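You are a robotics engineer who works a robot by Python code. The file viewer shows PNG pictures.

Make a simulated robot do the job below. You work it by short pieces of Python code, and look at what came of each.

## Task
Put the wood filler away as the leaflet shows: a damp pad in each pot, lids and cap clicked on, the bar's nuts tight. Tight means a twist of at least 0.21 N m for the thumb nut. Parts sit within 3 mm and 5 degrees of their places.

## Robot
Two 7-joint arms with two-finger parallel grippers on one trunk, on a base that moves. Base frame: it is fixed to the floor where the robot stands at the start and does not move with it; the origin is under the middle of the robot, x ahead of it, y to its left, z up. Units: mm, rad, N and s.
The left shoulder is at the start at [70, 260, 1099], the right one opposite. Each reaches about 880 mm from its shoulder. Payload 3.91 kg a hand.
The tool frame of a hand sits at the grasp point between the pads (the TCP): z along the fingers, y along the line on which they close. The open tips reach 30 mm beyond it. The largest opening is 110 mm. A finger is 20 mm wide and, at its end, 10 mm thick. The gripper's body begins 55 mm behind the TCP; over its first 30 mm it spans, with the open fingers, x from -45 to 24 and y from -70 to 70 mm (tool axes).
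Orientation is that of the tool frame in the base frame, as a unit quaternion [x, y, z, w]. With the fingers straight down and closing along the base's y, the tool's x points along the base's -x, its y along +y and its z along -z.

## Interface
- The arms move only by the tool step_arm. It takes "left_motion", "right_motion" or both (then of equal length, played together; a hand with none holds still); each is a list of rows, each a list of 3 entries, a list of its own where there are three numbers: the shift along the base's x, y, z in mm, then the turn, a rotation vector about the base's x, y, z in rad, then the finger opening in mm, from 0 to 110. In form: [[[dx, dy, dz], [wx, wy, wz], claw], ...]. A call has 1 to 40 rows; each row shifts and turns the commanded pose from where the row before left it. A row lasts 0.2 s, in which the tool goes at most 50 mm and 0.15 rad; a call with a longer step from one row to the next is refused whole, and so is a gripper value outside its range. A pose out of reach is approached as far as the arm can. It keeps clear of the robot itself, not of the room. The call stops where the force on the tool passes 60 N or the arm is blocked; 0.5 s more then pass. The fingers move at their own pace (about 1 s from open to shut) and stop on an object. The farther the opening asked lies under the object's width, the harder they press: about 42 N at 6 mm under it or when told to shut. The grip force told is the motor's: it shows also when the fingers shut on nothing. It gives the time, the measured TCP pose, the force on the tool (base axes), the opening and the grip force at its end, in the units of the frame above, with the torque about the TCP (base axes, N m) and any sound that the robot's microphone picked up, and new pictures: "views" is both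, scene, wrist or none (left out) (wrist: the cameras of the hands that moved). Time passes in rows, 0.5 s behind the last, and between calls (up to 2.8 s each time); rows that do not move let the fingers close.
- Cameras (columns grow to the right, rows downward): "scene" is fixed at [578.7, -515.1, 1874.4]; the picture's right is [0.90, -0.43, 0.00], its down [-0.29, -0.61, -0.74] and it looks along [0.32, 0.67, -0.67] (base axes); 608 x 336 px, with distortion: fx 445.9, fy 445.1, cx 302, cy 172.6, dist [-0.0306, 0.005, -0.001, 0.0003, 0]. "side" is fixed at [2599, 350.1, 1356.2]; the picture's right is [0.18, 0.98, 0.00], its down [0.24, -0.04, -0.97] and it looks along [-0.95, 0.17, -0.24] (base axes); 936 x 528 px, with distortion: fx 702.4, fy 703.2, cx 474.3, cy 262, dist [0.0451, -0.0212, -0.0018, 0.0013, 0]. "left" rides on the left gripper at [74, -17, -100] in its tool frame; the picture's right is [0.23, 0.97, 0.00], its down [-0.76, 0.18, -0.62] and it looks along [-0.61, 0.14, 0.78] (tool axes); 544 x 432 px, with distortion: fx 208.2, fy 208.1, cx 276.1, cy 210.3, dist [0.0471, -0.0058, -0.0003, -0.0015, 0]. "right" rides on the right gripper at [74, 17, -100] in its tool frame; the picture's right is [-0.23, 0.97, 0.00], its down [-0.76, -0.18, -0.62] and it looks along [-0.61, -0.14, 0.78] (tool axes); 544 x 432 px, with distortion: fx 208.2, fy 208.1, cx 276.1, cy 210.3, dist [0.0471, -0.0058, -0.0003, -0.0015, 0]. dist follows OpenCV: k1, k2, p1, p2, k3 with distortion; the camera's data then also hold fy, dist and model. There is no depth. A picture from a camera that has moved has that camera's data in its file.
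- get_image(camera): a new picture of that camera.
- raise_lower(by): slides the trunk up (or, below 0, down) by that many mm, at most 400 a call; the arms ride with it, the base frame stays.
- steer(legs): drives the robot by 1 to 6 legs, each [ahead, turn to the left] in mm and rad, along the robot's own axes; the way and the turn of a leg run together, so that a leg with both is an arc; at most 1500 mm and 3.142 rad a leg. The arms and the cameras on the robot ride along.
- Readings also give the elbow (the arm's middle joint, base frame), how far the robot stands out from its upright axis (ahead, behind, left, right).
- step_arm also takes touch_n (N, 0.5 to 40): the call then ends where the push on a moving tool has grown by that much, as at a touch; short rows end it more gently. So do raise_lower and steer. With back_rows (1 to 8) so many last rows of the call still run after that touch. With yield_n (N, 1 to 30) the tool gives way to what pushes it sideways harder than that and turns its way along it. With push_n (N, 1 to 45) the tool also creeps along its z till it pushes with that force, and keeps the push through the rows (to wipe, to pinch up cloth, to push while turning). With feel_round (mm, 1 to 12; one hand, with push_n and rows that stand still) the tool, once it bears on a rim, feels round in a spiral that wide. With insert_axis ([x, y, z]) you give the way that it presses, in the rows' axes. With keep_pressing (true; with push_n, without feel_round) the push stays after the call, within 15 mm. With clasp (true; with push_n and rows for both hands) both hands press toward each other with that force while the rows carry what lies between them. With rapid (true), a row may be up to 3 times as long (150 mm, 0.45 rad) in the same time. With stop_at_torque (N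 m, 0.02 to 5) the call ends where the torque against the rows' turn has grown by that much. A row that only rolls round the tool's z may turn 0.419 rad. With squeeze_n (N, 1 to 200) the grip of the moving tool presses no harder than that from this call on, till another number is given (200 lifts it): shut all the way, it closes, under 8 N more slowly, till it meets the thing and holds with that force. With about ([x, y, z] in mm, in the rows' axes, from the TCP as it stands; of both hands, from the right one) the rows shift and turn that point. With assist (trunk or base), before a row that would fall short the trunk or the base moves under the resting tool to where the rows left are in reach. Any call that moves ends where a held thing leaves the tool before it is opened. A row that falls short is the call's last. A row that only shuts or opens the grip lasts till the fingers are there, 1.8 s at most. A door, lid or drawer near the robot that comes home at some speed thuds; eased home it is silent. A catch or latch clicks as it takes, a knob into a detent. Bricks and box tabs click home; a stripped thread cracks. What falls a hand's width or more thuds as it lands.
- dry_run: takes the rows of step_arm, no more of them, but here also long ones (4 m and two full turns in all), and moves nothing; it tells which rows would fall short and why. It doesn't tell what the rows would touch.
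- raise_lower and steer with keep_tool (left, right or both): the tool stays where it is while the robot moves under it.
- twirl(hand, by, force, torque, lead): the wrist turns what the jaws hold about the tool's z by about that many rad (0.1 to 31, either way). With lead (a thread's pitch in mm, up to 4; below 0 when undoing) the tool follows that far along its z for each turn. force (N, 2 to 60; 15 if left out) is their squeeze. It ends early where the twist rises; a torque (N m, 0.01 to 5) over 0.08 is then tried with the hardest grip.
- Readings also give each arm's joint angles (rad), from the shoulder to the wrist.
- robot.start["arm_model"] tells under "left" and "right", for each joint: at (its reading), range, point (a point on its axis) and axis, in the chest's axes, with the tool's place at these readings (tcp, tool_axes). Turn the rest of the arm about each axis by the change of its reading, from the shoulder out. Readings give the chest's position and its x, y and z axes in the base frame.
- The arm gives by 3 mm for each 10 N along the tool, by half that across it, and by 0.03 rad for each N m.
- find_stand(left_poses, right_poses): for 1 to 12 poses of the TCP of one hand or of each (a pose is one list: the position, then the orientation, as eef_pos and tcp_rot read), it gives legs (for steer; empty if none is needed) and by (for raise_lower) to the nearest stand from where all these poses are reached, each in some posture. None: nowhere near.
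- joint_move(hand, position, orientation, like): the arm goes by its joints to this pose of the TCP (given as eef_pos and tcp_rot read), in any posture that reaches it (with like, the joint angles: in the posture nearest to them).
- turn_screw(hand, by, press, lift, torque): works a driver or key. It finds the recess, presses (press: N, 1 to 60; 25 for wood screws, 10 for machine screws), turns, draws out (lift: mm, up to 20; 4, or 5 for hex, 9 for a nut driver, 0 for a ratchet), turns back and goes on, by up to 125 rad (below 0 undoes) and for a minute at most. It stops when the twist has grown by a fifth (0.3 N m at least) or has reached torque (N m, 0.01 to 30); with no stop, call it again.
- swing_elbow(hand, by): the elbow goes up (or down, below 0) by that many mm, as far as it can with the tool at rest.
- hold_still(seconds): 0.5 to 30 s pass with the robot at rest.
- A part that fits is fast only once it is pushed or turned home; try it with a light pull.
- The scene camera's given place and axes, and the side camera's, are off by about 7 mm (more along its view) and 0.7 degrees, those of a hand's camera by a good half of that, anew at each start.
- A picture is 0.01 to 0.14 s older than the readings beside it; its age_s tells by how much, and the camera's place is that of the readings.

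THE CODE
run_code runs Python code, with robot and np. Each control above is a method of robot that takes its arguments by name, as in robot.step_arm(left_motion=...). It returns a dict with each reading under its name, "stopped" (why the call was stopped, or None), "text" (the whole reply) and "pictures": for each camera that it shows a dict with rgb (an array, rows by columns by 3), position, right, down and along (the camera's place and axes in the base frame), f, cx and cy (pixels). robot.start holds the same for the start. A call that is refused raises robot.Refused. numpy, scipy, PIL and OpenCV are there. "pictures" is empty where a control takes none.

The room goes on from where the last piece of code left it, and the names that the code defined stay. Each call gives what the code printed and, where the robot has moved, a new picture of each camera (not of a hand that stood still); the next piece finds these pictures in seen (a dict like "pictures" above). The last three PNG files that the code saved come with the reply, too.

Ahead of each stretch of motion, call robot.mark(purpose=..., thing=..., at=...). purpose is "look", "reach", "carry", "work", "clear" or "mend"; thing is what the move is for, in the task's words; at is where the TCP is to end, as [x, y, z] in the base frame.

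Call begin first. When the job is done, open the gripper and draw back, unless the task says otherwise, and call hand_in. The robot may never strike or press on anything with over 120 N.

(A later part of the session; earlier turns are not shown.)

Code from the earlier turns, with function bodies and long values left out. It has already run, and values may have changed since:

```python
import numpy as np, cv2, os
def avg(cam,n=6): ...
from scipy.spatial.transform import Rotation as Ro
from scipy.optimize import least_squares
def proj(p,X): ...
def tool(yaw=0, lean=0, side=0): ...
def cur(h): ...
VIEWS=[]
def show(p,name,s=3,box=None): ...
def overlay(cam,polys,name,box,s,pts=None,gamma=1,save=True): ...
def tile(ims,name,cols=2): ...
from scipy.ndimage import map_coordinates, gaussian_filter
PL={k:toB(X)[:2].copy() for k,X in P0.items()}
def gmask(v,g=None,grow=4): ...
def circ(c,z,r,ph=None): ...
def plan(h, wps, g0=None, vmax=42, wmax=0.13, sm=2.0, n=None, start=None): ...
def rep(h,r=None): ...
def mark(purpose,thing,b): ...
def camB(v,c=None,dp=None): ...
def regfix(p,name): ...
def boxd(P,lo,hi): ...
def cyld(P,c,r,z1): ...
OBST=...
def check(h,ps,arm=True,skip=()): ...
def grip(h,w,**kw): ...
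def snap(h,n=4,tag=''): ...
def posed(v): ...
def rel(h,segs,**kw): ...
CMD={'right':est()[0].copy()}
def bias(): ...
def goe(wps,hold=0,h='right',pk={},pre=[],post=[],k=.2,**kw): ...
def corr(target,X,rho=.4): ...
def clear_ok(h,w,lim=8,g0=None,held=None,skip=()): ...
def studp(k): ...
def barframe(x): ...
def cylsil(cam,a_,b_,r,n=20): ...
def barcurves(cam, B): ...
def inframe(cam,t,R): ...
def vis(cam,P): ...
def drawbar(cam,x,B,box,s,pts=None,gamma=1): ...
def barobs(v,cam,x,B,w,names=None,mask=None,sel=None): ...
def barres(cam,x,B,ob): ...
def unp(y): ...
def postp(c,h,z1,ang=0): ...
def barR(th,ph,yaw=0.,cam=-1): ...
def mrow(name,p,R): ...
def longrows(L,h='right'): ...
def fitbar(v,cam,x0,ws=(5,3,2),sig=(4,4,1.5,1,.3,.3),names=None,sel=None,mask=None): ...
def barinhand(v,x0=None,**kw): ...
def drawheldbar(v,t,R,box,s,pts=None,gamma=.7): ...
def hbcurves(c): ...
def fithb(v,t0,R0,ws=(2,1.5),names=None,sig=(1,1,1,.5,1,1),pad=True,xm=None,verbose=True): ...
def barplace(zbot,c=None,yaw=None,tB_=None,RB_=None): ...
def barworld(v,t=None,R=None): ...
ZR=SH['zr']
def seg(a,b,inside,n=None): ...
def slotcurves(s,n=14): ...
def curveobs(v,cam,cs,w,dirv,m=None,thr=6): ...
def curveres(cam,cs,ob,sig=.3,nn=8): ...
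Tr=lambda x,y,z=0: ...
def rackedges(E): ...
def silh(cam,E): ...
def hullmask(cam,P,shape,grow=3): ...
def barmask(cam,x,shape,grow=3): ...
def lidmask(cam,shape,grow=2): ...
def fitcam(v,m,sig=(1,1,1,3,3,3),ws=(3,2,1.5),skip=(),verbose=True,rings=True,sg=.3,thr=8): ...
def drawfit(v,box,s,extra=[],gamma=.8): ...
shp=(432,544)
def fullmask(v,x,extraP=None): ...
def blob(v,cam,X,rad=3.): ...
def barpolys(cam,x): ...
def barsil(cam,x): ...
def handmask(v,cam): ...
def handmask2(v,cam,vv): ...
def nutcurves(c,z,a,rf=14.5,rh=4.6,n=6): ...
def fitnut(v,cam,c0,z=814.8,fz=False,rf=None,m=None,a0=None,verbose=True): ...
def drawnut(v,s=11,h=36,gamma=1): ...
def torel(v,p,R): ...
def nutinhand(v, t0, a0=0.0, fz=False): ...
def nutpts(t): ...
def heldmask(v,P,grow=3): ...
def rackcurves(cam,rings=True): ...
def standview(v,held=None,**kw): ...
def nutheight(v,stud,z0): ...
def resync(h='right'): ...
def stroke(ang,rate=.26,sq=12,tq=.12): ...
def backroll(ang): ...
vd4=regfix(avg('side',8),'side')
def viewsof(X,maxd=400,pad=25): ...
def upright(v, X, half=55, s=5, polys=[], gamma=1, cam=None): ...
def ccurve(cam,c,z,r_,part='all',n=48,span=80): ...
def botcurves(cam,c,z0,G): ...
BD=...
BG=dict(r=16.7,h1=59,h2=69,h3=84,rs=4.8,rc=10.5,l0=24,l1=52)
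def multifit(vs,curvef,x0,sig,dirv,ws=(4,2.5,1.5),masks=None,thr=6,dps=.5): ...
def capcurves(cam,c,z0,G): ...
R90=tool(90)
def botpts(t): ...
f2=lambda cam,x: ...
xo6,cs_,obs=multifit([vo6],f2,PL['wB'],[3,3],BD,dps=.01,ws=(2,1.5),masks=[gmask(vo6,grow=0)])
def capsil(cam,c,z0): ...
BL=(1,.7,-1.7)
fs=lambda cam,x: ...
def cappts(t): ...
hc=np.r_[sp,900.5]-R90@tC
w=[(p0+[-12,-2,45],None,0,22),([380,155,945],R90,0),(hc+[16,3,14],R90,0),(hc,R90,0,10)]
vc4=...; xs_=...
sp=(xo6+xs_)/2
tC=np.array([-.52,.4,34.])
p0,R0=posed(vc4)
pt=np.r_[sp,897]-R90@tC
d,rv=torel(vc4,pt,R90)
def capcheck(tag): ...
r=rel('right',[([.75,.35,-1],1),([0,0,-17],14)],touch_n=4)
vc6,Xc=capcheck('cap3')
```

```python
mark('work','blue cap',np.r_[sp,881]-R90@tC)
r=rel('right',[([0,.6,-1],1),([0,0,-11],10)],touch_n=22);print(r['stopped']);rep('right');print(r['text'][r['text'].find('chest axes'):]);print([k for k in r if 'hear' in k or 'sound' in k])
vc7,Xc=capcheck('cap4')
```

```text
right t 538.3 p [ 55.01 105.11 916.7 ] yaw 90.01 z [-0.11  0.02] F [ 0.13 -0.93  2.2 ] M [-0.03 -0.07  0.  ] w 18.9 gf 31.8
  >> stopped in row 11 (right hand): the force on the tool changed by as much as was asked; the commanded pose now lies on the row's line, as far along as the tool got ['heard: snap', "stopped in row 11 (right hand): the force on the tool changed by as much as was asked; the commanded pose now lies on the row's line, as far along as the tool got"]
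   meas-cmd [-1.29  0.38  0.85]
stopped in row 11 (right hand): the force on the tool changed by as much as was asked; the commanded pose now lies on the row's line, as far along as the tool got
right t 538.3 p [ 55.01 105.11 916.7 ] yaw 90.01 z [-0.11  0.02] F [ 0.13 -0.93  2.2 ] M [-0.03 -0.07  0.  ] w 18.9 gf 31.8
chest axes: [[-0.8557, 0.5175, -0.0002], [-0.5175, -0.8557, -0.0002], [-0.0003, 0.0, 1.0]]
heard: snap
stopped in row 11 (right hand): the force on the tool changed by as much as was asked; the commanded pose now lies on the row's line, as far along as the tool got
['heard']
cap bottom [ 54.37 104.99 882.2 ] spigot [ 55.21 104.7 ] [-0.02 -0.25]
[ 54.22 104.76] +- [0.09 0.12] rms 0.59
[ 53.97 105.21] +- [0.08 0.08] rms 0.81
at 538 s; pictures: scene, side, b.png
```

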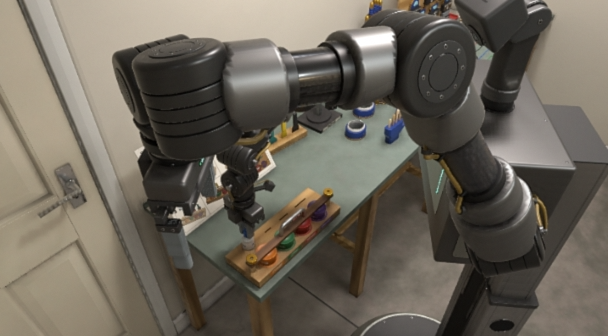

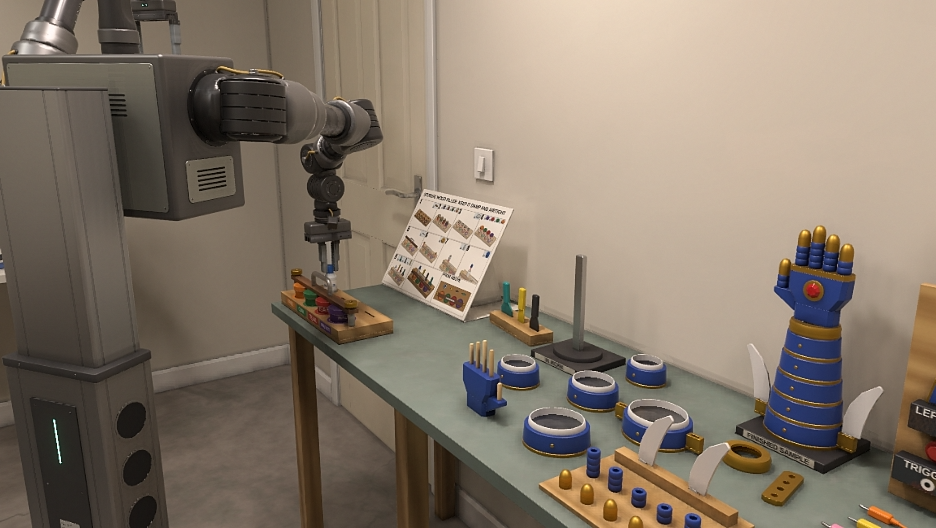

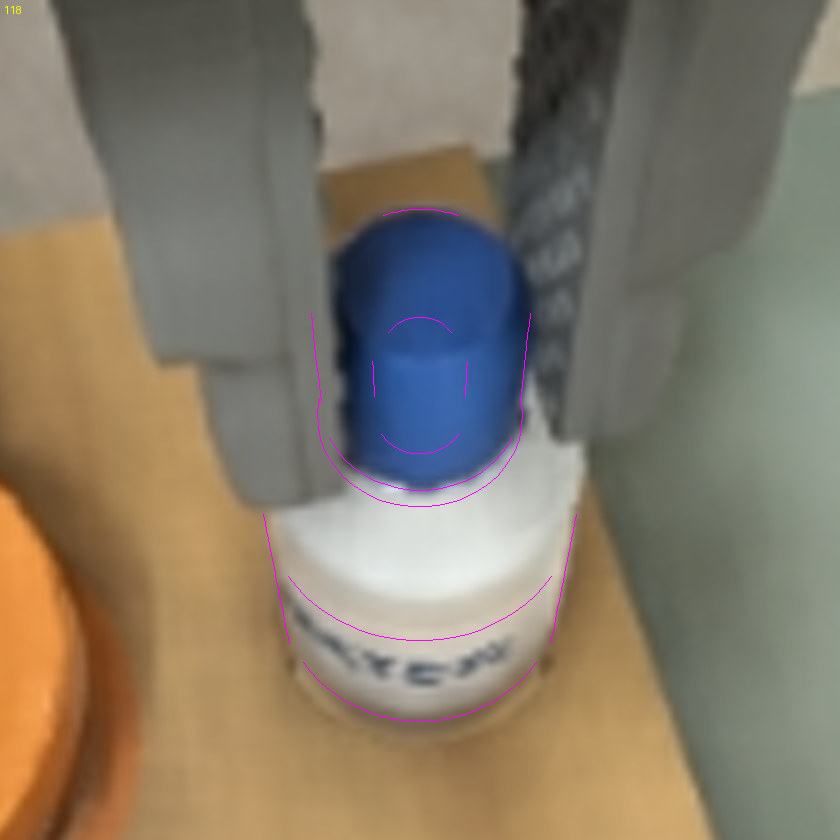

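```python
p0=cur('right')[0];mark('work','blue cap',p0+[0,0,5])
r=rel('right',[([.6,0,5],3)],touch_n=6);print(r['stopped']);rep('right');print(r.get('heard'))
vc8=snap('right',8,'cappull');vc8['xm']=hullmask(camB(vc8),np.vstack([circ(sp,z,17) for z in(832,876)]),shp,1)
p1,R1=standview(vc8,cappts(tC),verbose=False);print(p1+R1@tC);del vc8['xm']
tile([overlay(camB(v),[],'',(235,115,310,215),9,None,.9,False) for v in(vc6,vc7,vc8)],'b.png',3)
```

```text
right t 539.3 p [ 55.74 103.8  920.1 ] yaw 90.13 z [-0.09  0.14] F [-0.3   0.79 -0.2 ] M [ 0.01  0.04 -0.02] w 18.9 gf 32.5
   meas-cmd [-1.16 -0.93 -0.75]
None
right t 539.3 p [ 55.74 103.8  920.1 ] yaw 90.13 z [-0.09  0.14] F [-0.3   0.79 -0.2 ] M [ 0.01  0.04 -0.02] w 18.9 gf 32.5
None
[ 55.5  103.84 885.59]
at 539 s; pictures: scene, right, side
```

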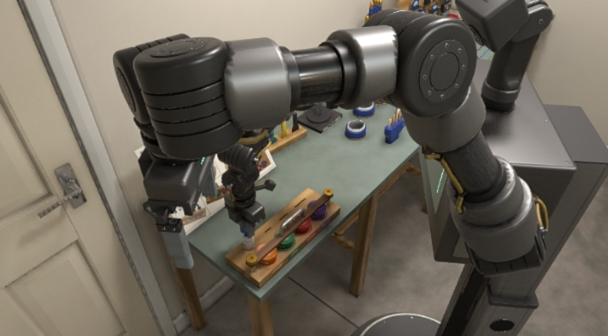

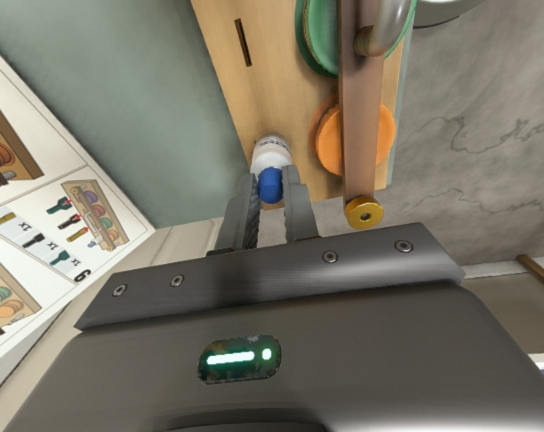

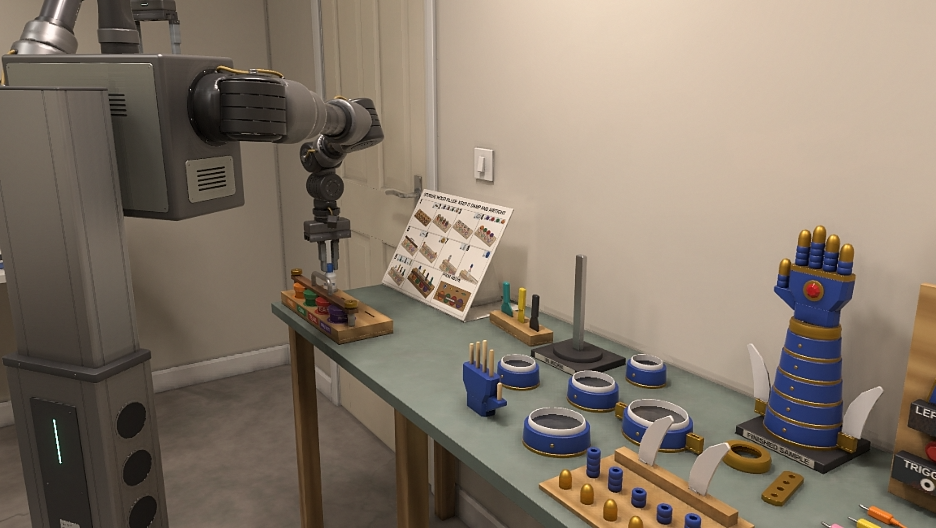

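```python
tile([overlay(camB(v),[],'',(235,115,310,215),8,None,.9,False) for v in(vc6,vc7,vc8)],'pull.png',3)
from scipy.ndimage import shift as ndshift
def relshift(a,b,box):
    x0,y0,x1,y1=box;A=a['rgb'].astype(np.float32).mean(2);B=b['rgb'].astype(np.float32).mean(2)
    s=least_squares(lambda p:(ndshift(B,(-p[1],-p[0]),order=3)[y0:y1,x0:x1]*p[2]+p[3]-A[y0:y1,x0:x1]).ravel(),[0,0,1,0]);return s.x.round(2)
print('label shift px',relshift(vc7,vc8,(260,139,286,150)),'slot shift',relshift(vc7,vc8,(228,14,256,72)))
X=np.r_[sp+[17,0],850];print('if the bottle had stayed:',proj(camB(vc8),X)-proj(camB(vc7),X))
```

```text
label shift px [ 0.    0.    0.98 -1.52] slot shift [ 0.   -0.    0.91  9.94]
if the bottle had stayed: [[-0.75 -0.04]]
at 539 s; pictures: pull.png
```

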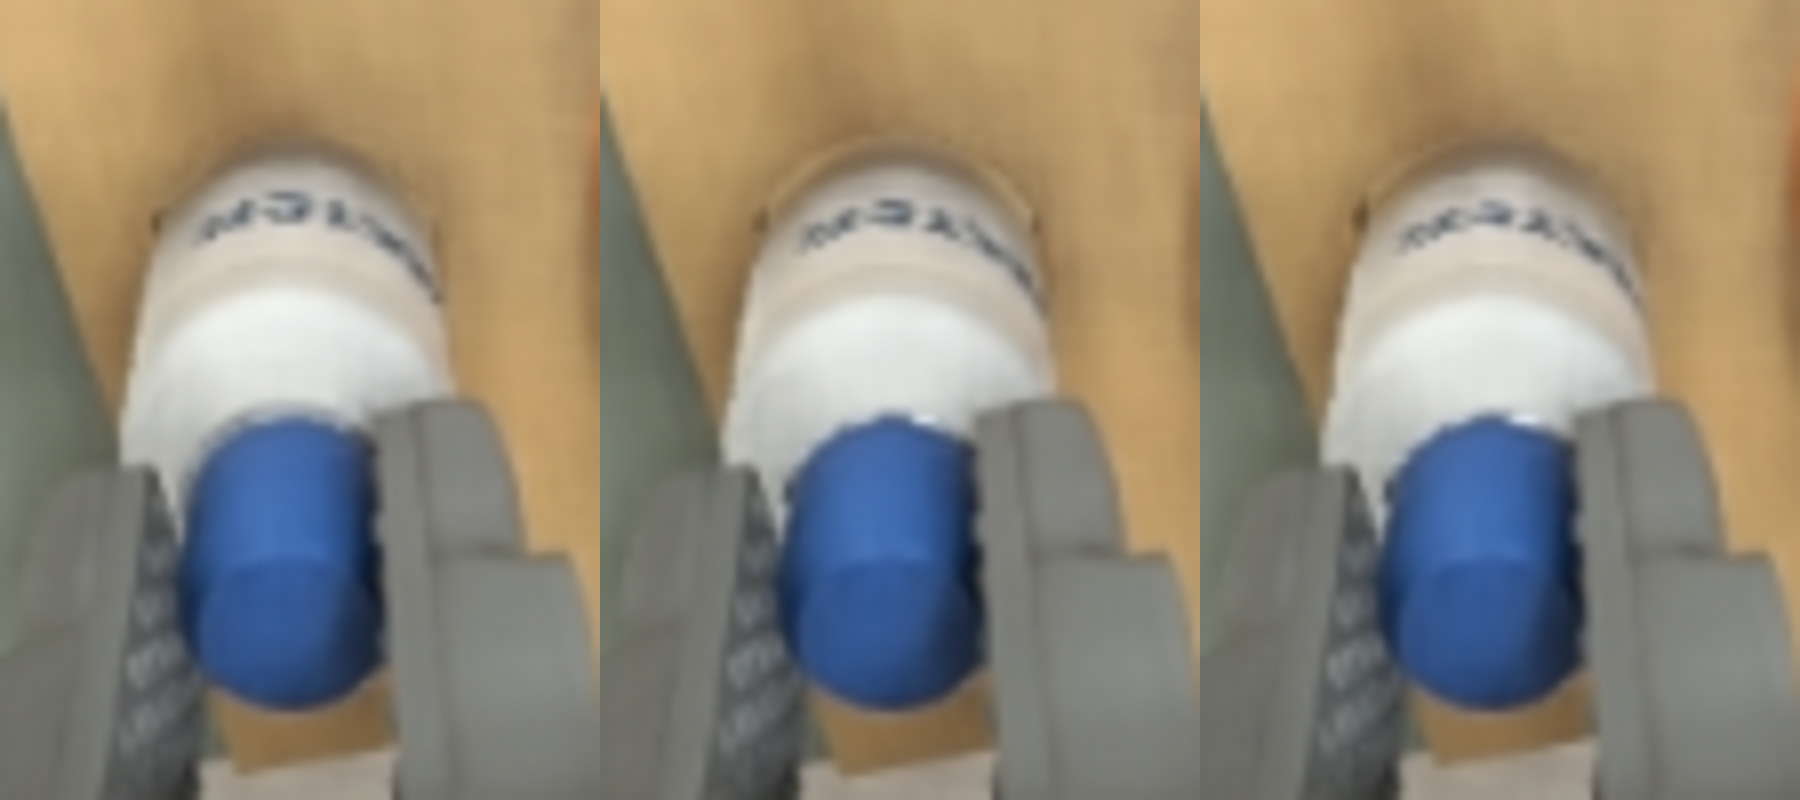

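```python
KP={'T':np.array([451.5,385]),'Y':np.array([514.5,385]),'K':np.array([570.5,379])}
for j,(k,c) in enumerate(KP.items()):
    L=viewsof([*c,865],520,10);print(k,L)
    tile([upright(VIEWS[i],[*c,862],55,4.4,gamma=.8) for _,i,_ in L[:7]]+[upright(vd4,[*c,862],55,4.4,gamma=.8)],'k%s.png'%k,4)
```

```text
T [(169, 107, 39), (169, 108, 39), (196, 106, 48), (321, 12, 34)]
Y [(153, 107, 44), (153, 108, 44), (184, 106, 52), (315, 12, 35), (417, 22, 21)]
K [(314, 12, 35)]
at 539 s; pictures: kT.png, kY.png, kK.png
```

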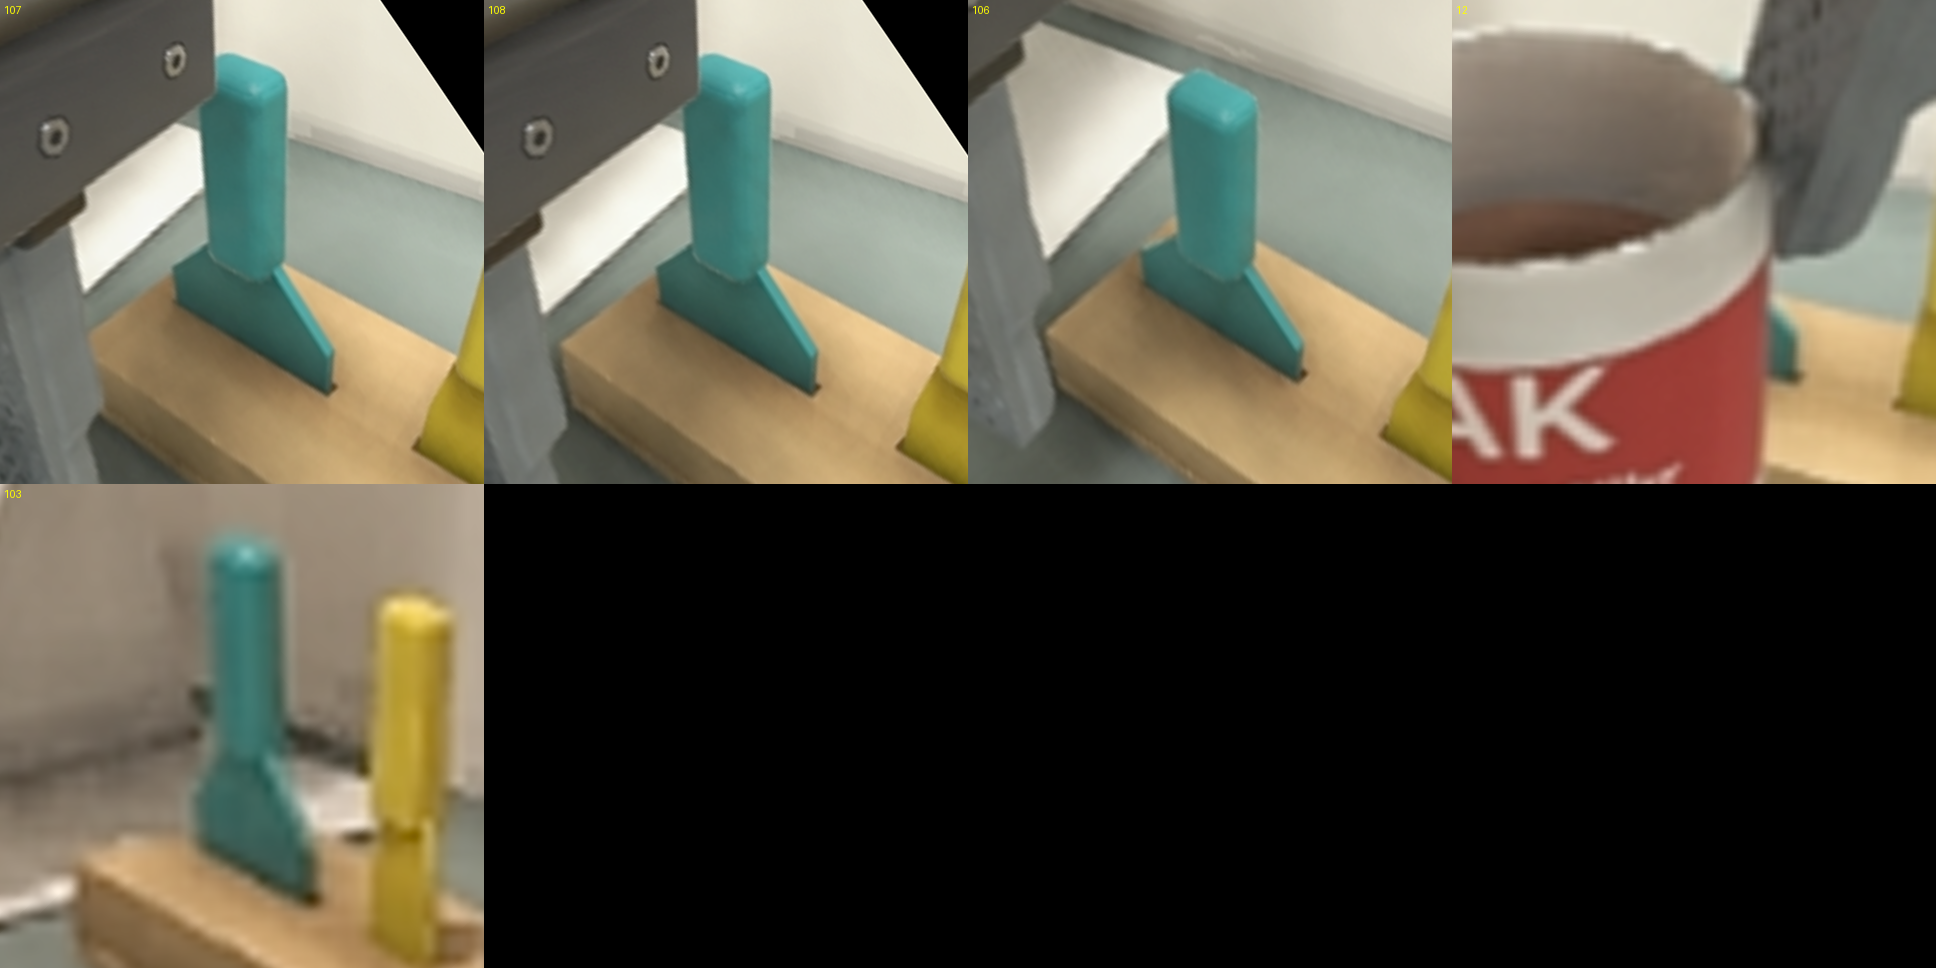

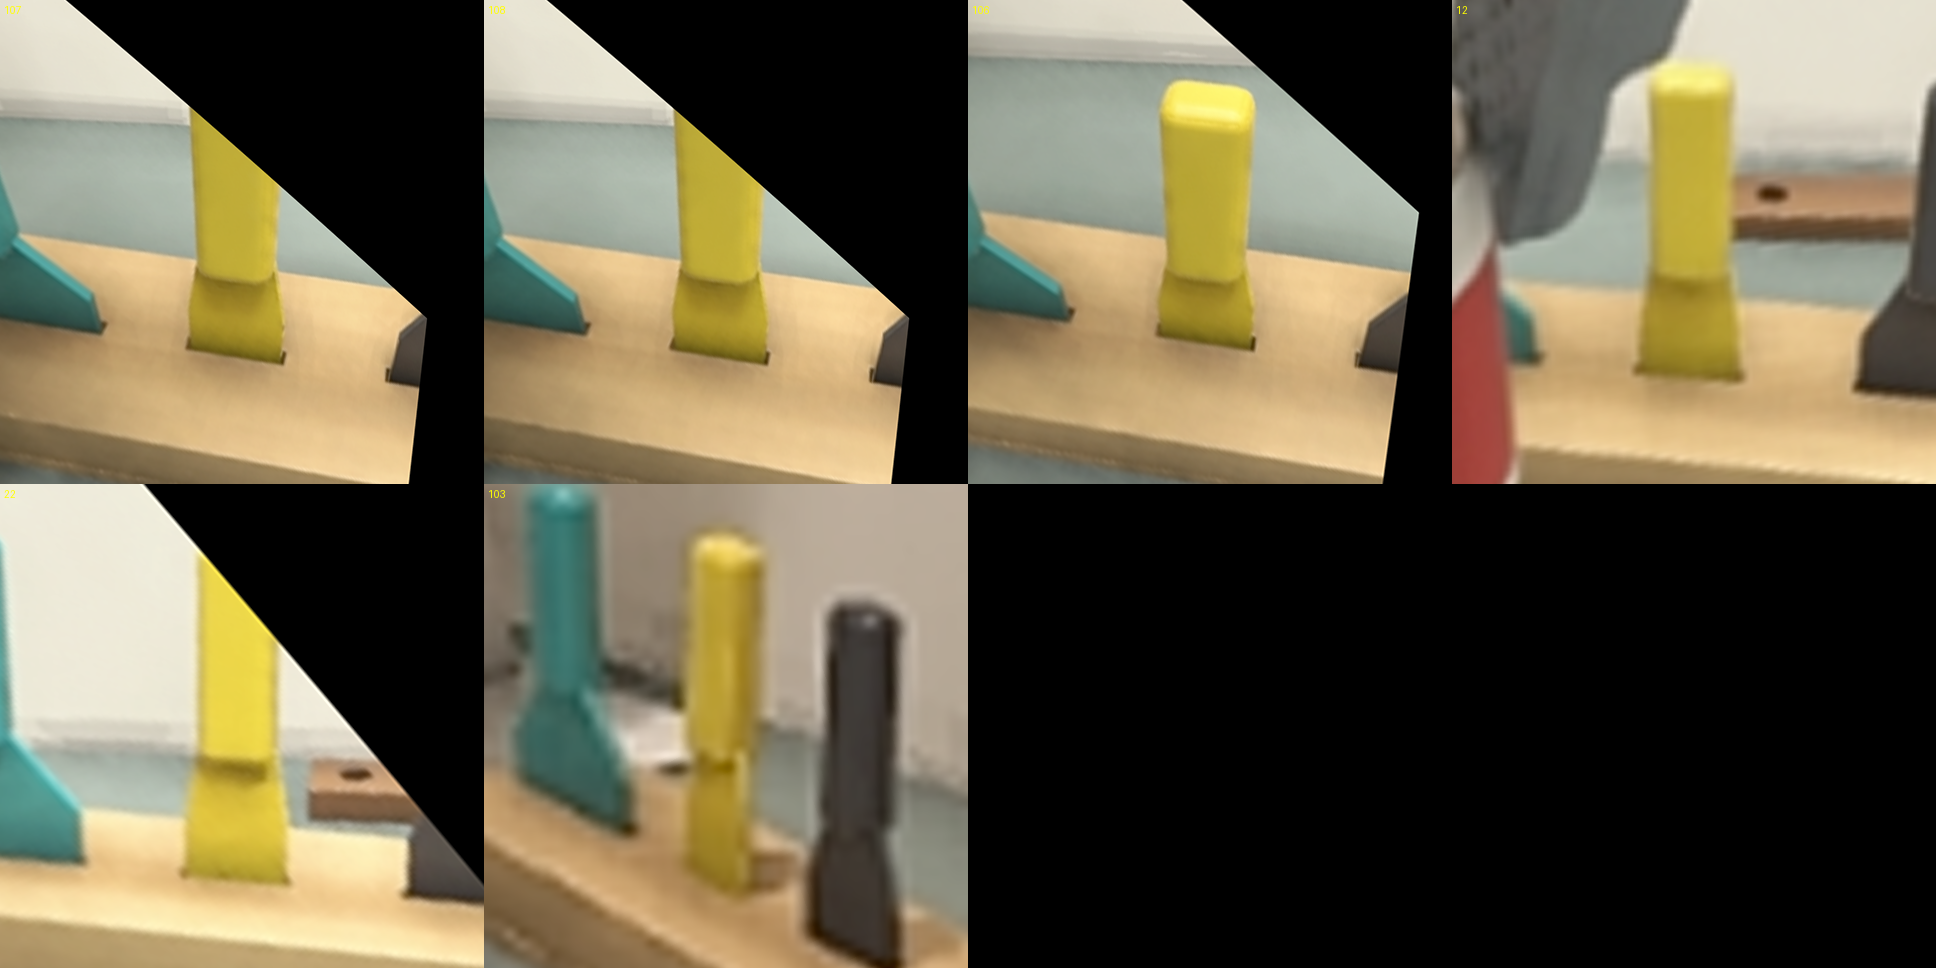

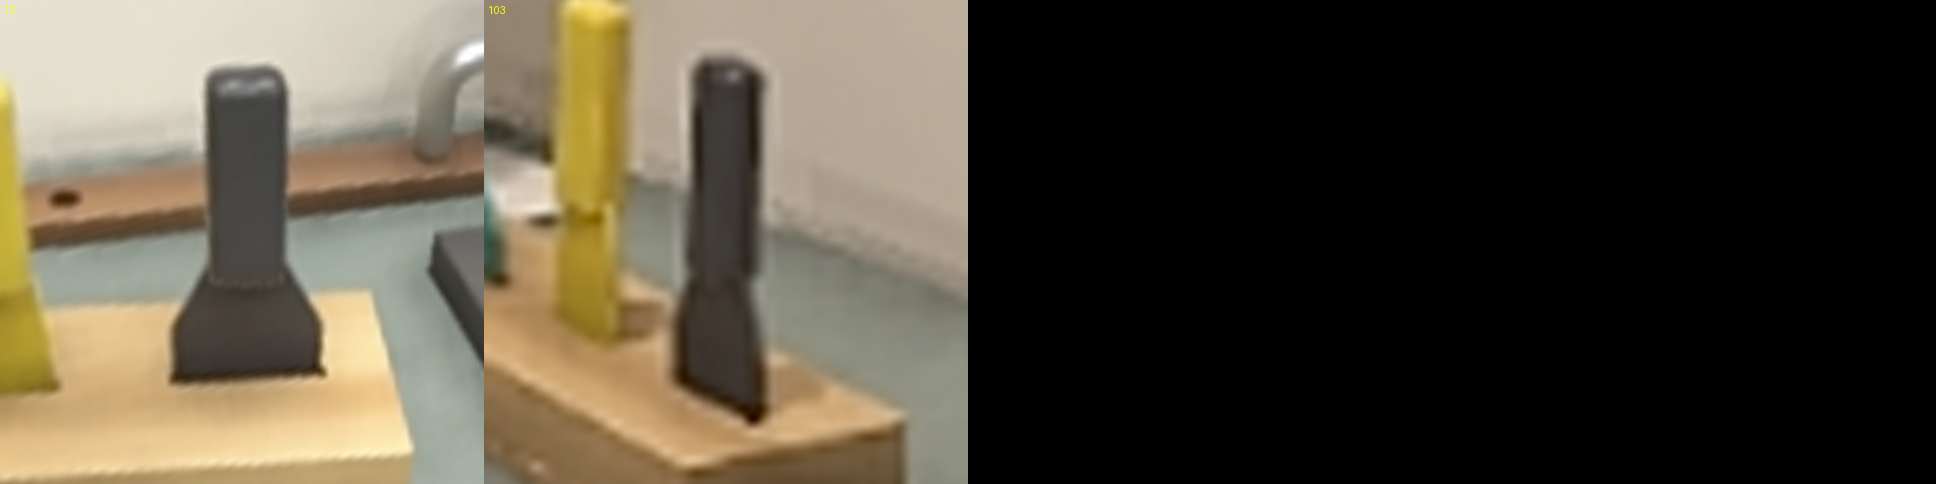

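```python
from scipy.spatial import ConvexHull
_sp=np.array([[np.cos(a)*np.cos(b),np.sin(a)*np.cos(b),np.sin(b)] for a in np.linspace(0,np.pi/2,6) for b in np.linspace(0,np.pi/2,5)])
def rbox(hx,hy,z0,z1,r_):
    return np.vstack([np.array([sx*(hx-r_),sy*(hy-r_),(z1-r_) if sz>0 else (z0+r_)])+r_*_sp*[sx,sy,sz] for sx in(1,-1) for sy in(1,-1) for sz in(1,-1)])
KG=dict(hx=9.,hy=5.5,top=0.,hb=-53.,r=3.,bt=1.5,sh=-69.,L=-100.,neck=9.)
KW={'Y':12.,'K':18.,'T':25.}
def knifeparts(G,w,zcut=None):
    zb=G['L'] if zcut is None else zcut
    bl=np.array([[sx*x,sy*G['bt'],z] for sx in(1,-1) for sy in(1,-1) for x,z in((G['neck'],G['hb']),(w,G['sh']),(w,zb))])
    return [rbox(G['hx'],G['hy'],G['hb'],0,G['r']),bl]
def kpose(x): # origin: top of the handle
    return np.array(x[:3]),Ro.from_euler('zyx',x[3:6],degrees=True).as_matrix()
def hull2(uv):
    h=ConvexHull(uv);return h.equations,uv[h.vertices]
def silobs(v,cam,parts,w,dirv,m,thr=8,drop=None,stepp=1.5):
    if '_f' not in v: v['_f']=gaussian_filter(v['rgb'].astype(np.float32),(.5,.5,0))
    F=v['_f'];H,W=F.shape[:2];Hs=[hull2(proj(cam,P)) for P in parts];out=[];ss=np.arange(-w-.5,w+.51,.125)
    for j,(E,V) in enumerate(Hs):
        Vc=np.vstack([V,V[:1]]);L=np.r_[0,np.cumsum(np.linalg.norm(np.diff(Vc,axis=0),axis=1))];t=np.arange(stepp/2,L[-1],stepp)
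        q=np.stack([np.interp(t,L,Vc[:,0]),np.interp(t,L,Vc[:,1])],1);n=E[(q@E[:,:2].T+E[:,2]).argmax(1),:2]
        ok=(q[:,0]>4)&(q[:,0]<W-5)&(q[:,1]>4)&(q[:,1]<H-5)
        for i,(E2,_) in enumerate(Hs):
            if i!=j: ok&=(q@E2[:,:2].T+E2[:,2]).max(1)>1.5
        ok[ok]&=m[np.round(q[ok,1]).astype(int),np.round(q[ok,0]).astype(int)]==0
        if drop is not None: ok&=~drop(j,q,n)
        q,n=q[ok],n[ok];pts=[]
        if len(q):
            Q=q[:,None]+ss[None,:,None]*n[:,None];prof=np.stack([map_coordinates(F[...,c],[Q[...,1],Q[...,0]],order=3,mode='nearest') for c in range(3)],-1)
            d=prof[:,8:]-prof[:,:-8];sm=ss[4:-4];gm=np.linalg.norm(d,axis=2) if dirv is None else d@(np.array(dirv,float)/np.linalg.norm(dirv))
            for i in range(len(q)):
                g_=gm[i];pk=[k for k in range(1,len(g_)-1) if g_[k]>=g_[k-1] and g_[k]>g_[k+1] and g_[k]>thr]
                if pk: k=max(pk,key=lambda k:g_[k]*np.exp(-.5*(sm[k]/2.5)**2));pts.append(q[i]+sm[k]*n[i])
        out.append(np.array(pts).reshape(-1,2))
    return out
def silres(cam,parts,ob,sig=.3,nn=30):
    r_=[]
    for P,q in zip(parts,ob):
        if len(q): E,_=hull2(proj(cam,P));r_.append((q@E[:,:2].T+E[:,2]).max(1)/sig*min(1,np.sqrt(nn/len(q))))
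    return np.concatenate(r_+[np.zeros(0)])
KD={'Y':(-.4,-.6,1.3),'T':(1.4,-.3,-.4),'K':(1,1,1)}
def kworld(x,G,w,zcut=None):
    t,R=kpose(x);return [P@R.T+t for P in knifeparts(G,w,None if zcut is None else zcut-x[2])]
def bottomdrop(cam,x,w,zcut):
    t,R=kpose(x);a,b=proj(cam,np.array([[-w,0,zcut-x[2]],[w,0,zcut-x[2]]])@R.T+t);e=(b-a)/np.linalg.norm(b-a)
    pm=max(np.linalg.norm(proj(cam,t+R@[0,2,zcut-x[2]])-proj(cam,t+R@[0,0,zcut-x[2]])),.5)
    def f(j,q,n):
        s_=np.clip((q-a)@e,0,np.linalg.norm(b-a));return np.linalg.norm(q-a-s_[:,None]*e,axis=1)<pm+2
    return f
KX={'T':np.r_[451.5,385,906,0,0,-3.],'Y':np.r_[514.5,385,906,0,0,-3.],'K':np.r_[570.5,378.5,906,0,0,3.]}
vsd=regfix(avg('side',10),'side')
sets=[('T',106),('T',107),('T',108),('Y',106),('Y',107),('Y',12),('Y',22),('K',12),('T',vsd['id']),('Y',vsd['id']),('K',vsd['id'])]
gk=['hx','hy','hb','r','sh','bt'];names='TYK'
x0=np.r_[np.concatenate([KX[k] for k in names]),[KG[k] for k in gk],[KW[k] for k in names]];sg=np.r_[[4,4,2,1,1.5,4]*3,[1,1,3,1,3,.3],[1]*3];x=x0.copy()
def unpack(x): return {k:x[6*i:6*i+6] for i,k in enumerate(names)},{**KG,**dict(zip(gk,x[18:24])),'neck':x[18]},dict(zip(names,x[24:27]))
for w_ in(5,3,2,1.5):
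    X_,G_,W_=unpack(x);obs=[]
    for k,i in sets:
        v=VIEWS[i];cam=camB(v);m=(gmask(v,grow=2)|v.get('xm',0)) if 'hand' in v else np.zeros(v['rgb'].shape[:2],np.uint8)
        if k=='T' and i in(107,108): m[255:,:130]=1
        obs.append(silobs(v,cam,kworld(X_[k],G_,W_[k],825),w_ if 'hand' in v else min(w_,2),KD[k],m,drop=bottomdrop(cam,X_[k],W_[k],825)))
    def res(x):
        X_,G_,W_=unpack(x);return np.concatenate([silres(camB(VIEWS[i]),kworld(X_[k],G_,W_[k],825),ob) for (k,i),ob in zip(sets,obs)]+[(x-x0)/sg,[(x[2]-x[8])/.3,(x[8]-x[14])/.3]])
    s=least_squares(res,x,loss='soft_l1',f_scale=.7,diff_step=None,x_scale=sg,max_nfev=15);x=s.x
KX,KG,KW=unpack(x);print({k:v.round(2) for k,v in KX.items()},{k:round(float(v),2) for k,v in KG.items()},KW,np.sqrt(np.mean(s.fun**2)))
for k in names: t,R=kpose(KX[k]);print(k,'at block top',(t+R@[0,0,825-t[2]]).round(2),'at 808',(t+R@[0,0,808-t[2]]).round(2))
def kdraw(v,parts,ob,X,h=55,s=4.4,cam=None,gamma=.8,extra=[]):
    cam=camB(v) if cam is None else cam;pl=[]
    for P in parts: hh=ConvexHull(proj(cam,P));pl.append(P[np.r_[hh.vertices,hh.vertices[0]]])
    return upright(v,X,h,s,pl+extra,gamma,cam)
tile([kdraw(VIEWS[i],kworld(KX[k],KG,KW[k],825),ob,[*KX[k][:2],862]) for (k,i),ob in zip(sets,obs)],'a.png',4)
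```

```text
{'T': array([450.33, 386.38, 903.76,  -6.24,  -0.07,   2.86]), 'Y': array([513.85, 386.03, 905.48,  -5.54,   0.49,  -2.06]), 'K': array([571.4 , 379.12, 905.25,  -8.08,   0.2 ,  -2.2 ])} {'hx': 8.84, 'hy': 5.86, 'top': 0.0, 'hb': -48.81, 'r': 4.0, 'bt': 1.73, 'sh': -66.8, 'L': -100.0, 'neck': 8.84} {'T': np.float64(24.883505974152428), 'Y': np.float64(11.829187072536655), 'K': np.float64(17.839735669443627)} 1.0758918420361407
T at block top [450.43 390.31 825.1 ] at 808 [450.45 391.16 808.12]
Y at block top [513.16 383.13 825.06] at 808 [513.01 382.52 808.07]
K at block top [571.12 376.04 825.06] at 808 [571.06 375.39 808.07]
at 539 s; pictures: a.png
```

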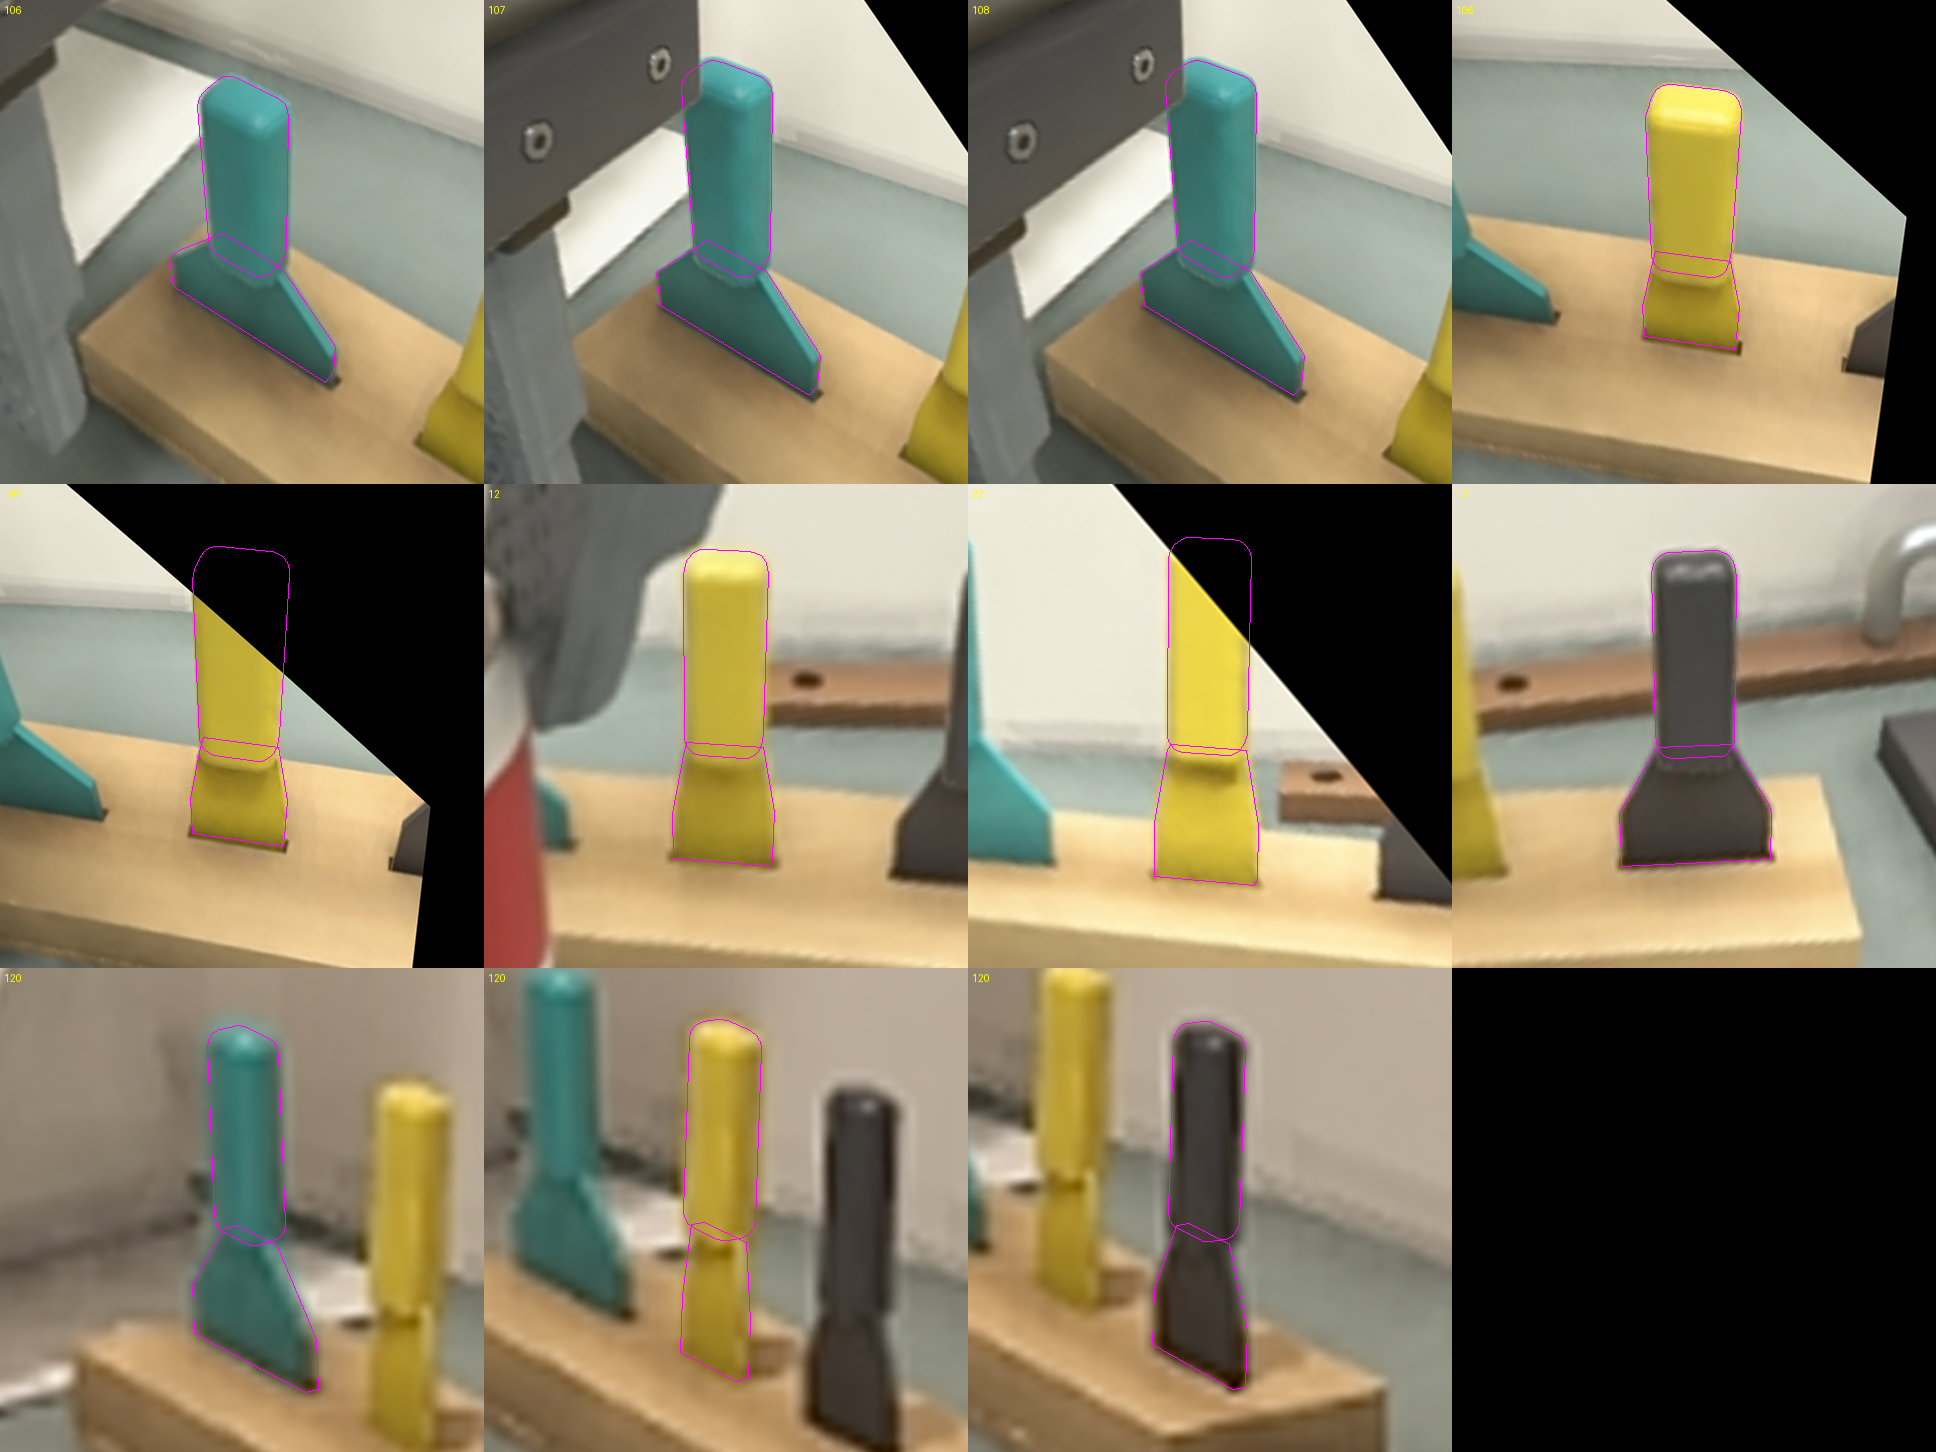

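```python
KS={'T':np.array([450.4,390.4]),'Y':np.array([513.3,383.0]),'K':np.array([571.1,376.0])};KYAW=-6.7
def kob(k): 
    c=KX[k][:2];s_=KS[k];return lambda P:np.minimum(boxd(P,[c[0]-10,min(c[1],s_[1])-7,850],[c[0]+10,max(c[1],s_[1])+7,906]),boxd(P,[s_[0]-KW[k],s_[1]-5,820],[s_[0]+KW[k],s_[1]+5,852]))
OBST.pop('knives',None)
for k in 'TYK': OBST['k'+k]=kob(k)
OBST['block']=lambda P:boxd(P,[412,335,800],[612,425,825])
OBST['bottle']=lambda P:np.minimum(cyld(P,PL['wB'],17.2,876),cyld(P,PL['wB'],10.5,903))
mark('work','blue cap',cur('right')[0]+[0,0,-4]);r=rel('right',[([0,.5,-4.6],2)]);rep('right')
mark('clear','blue cap',cur('right')[0]);r=grip('right',32);rep('right')
vc9=snap('right',8,'capfree');upright(vc9,[*sp,865],50,9,[circ(PL['wB'],ZR,17.9),circ(PL['wB'],902,8)]).save('capfree.png')
Rk=tool(90+KYAW);hk=np.r_[KS['Y']+[0,1],928];p0=cur('right')[0]
w=[(p0+[0,0,32],None,32,18),([430,275,955],Rk,34),(hk+[-4,-8,26],Rk,34),(hk,Rk,34,14)]
ps=plan('right',w,g0=32);print(len(ps));check('right',ps[3:],skip=('table',))
if clear_ok('right',w,lim=3,g0=32,skip=('table',)):
    mark('reach','yellow putty knife',hk);r=goe(w,hold=1);print(r['stopped']);rep('right');print(r['right_joint angles'])
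    vy1=snap('right',8,'Yhover');show(vy1,'a.png',2)
```

```text
right t 540.0 p [ 56.29 104.54 915.3 ] yaw 90.13 z [-0.09  0.14] F [0.53 0.2  2.2 ] M [-0.01 -0.01 -0.01] w 18.9 gf 32.3
   meas-cmd [-0.61 -0.69 -0.95]
right t 540.0 p [ 56.29 104.54 915.3 ] yaw 90.13 z [-0.09  0.14] F [0.53 0.2  2.2 ] M [-0.01 -0.01 -0.01] w 18.9 gf 32.3
right t 540.8 p [ 57.36 104.5  915.2 ] yaw 89.65 z [0.02 0.11] F [-0.05  0.13  0.1 ] M [-0.02  0.01 -0.01] w 32.1 gf 0.2
   meas-cmd [ 0.46 -0.73 -1.05]
right t 540.8 p [ 57.36 104.5  915.2 ] yaw 89.65 z [0.02 0.11] F [-0.05  0.13  0.1 ] M [-0.02  0.01 -0.01] w 32.1 gf 0.2
20
{'bottle': (11, 'hand', 0), 'pots': (56, 'hand', 0), 'bar': (53, 'hand', 0), 'nutL': (66, 'hand', 0), 'kT': (26, 'hand', 12), 'kY': (5, 'hand', 14), 'kK': (39, 'hand', 16)} ikerr 0.0 q [ 1.54  0.87 -2.18  0.92 -1.03  0.35  0.88]
elbow [ 581.58  173.35 1291.89] j5 [ 494.09  365.66 1190.85] j6 [ 513.34  384.03 1117.98] reach 615.6512211091487
clear {'bottle': (7, 0), 'pots': (27, 0), 'bar': (32, 0), 'kT': (26, 15), 'kY': (5, 17), 'kK': (39, 19)}
right t 545.0 p [514.61 384.32 928.5 ] yaw 83.61 z [ 0.08 -0.14] F [ 0.07  0.41 -0.6 ] M [-0.03  0.03 -0.01] w 33.7 gf 0.1
   meas-cmd [0.94 0.55 0.78]
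None
right t 545.0 p [514.61 384.32 928.5 ] yaw 83.61 z [ 0.08 -0.14] F [ 0.07  0.41 -0.6 ] M [-0.03  0.03 -0.01] w 33.7 gf 0.1
[1.515, 0.867, -2.126, 0.894, -1.063, 0.332, 0.841]
at 545 s; pictures: scene, right, side, capfree.png, a.png
```

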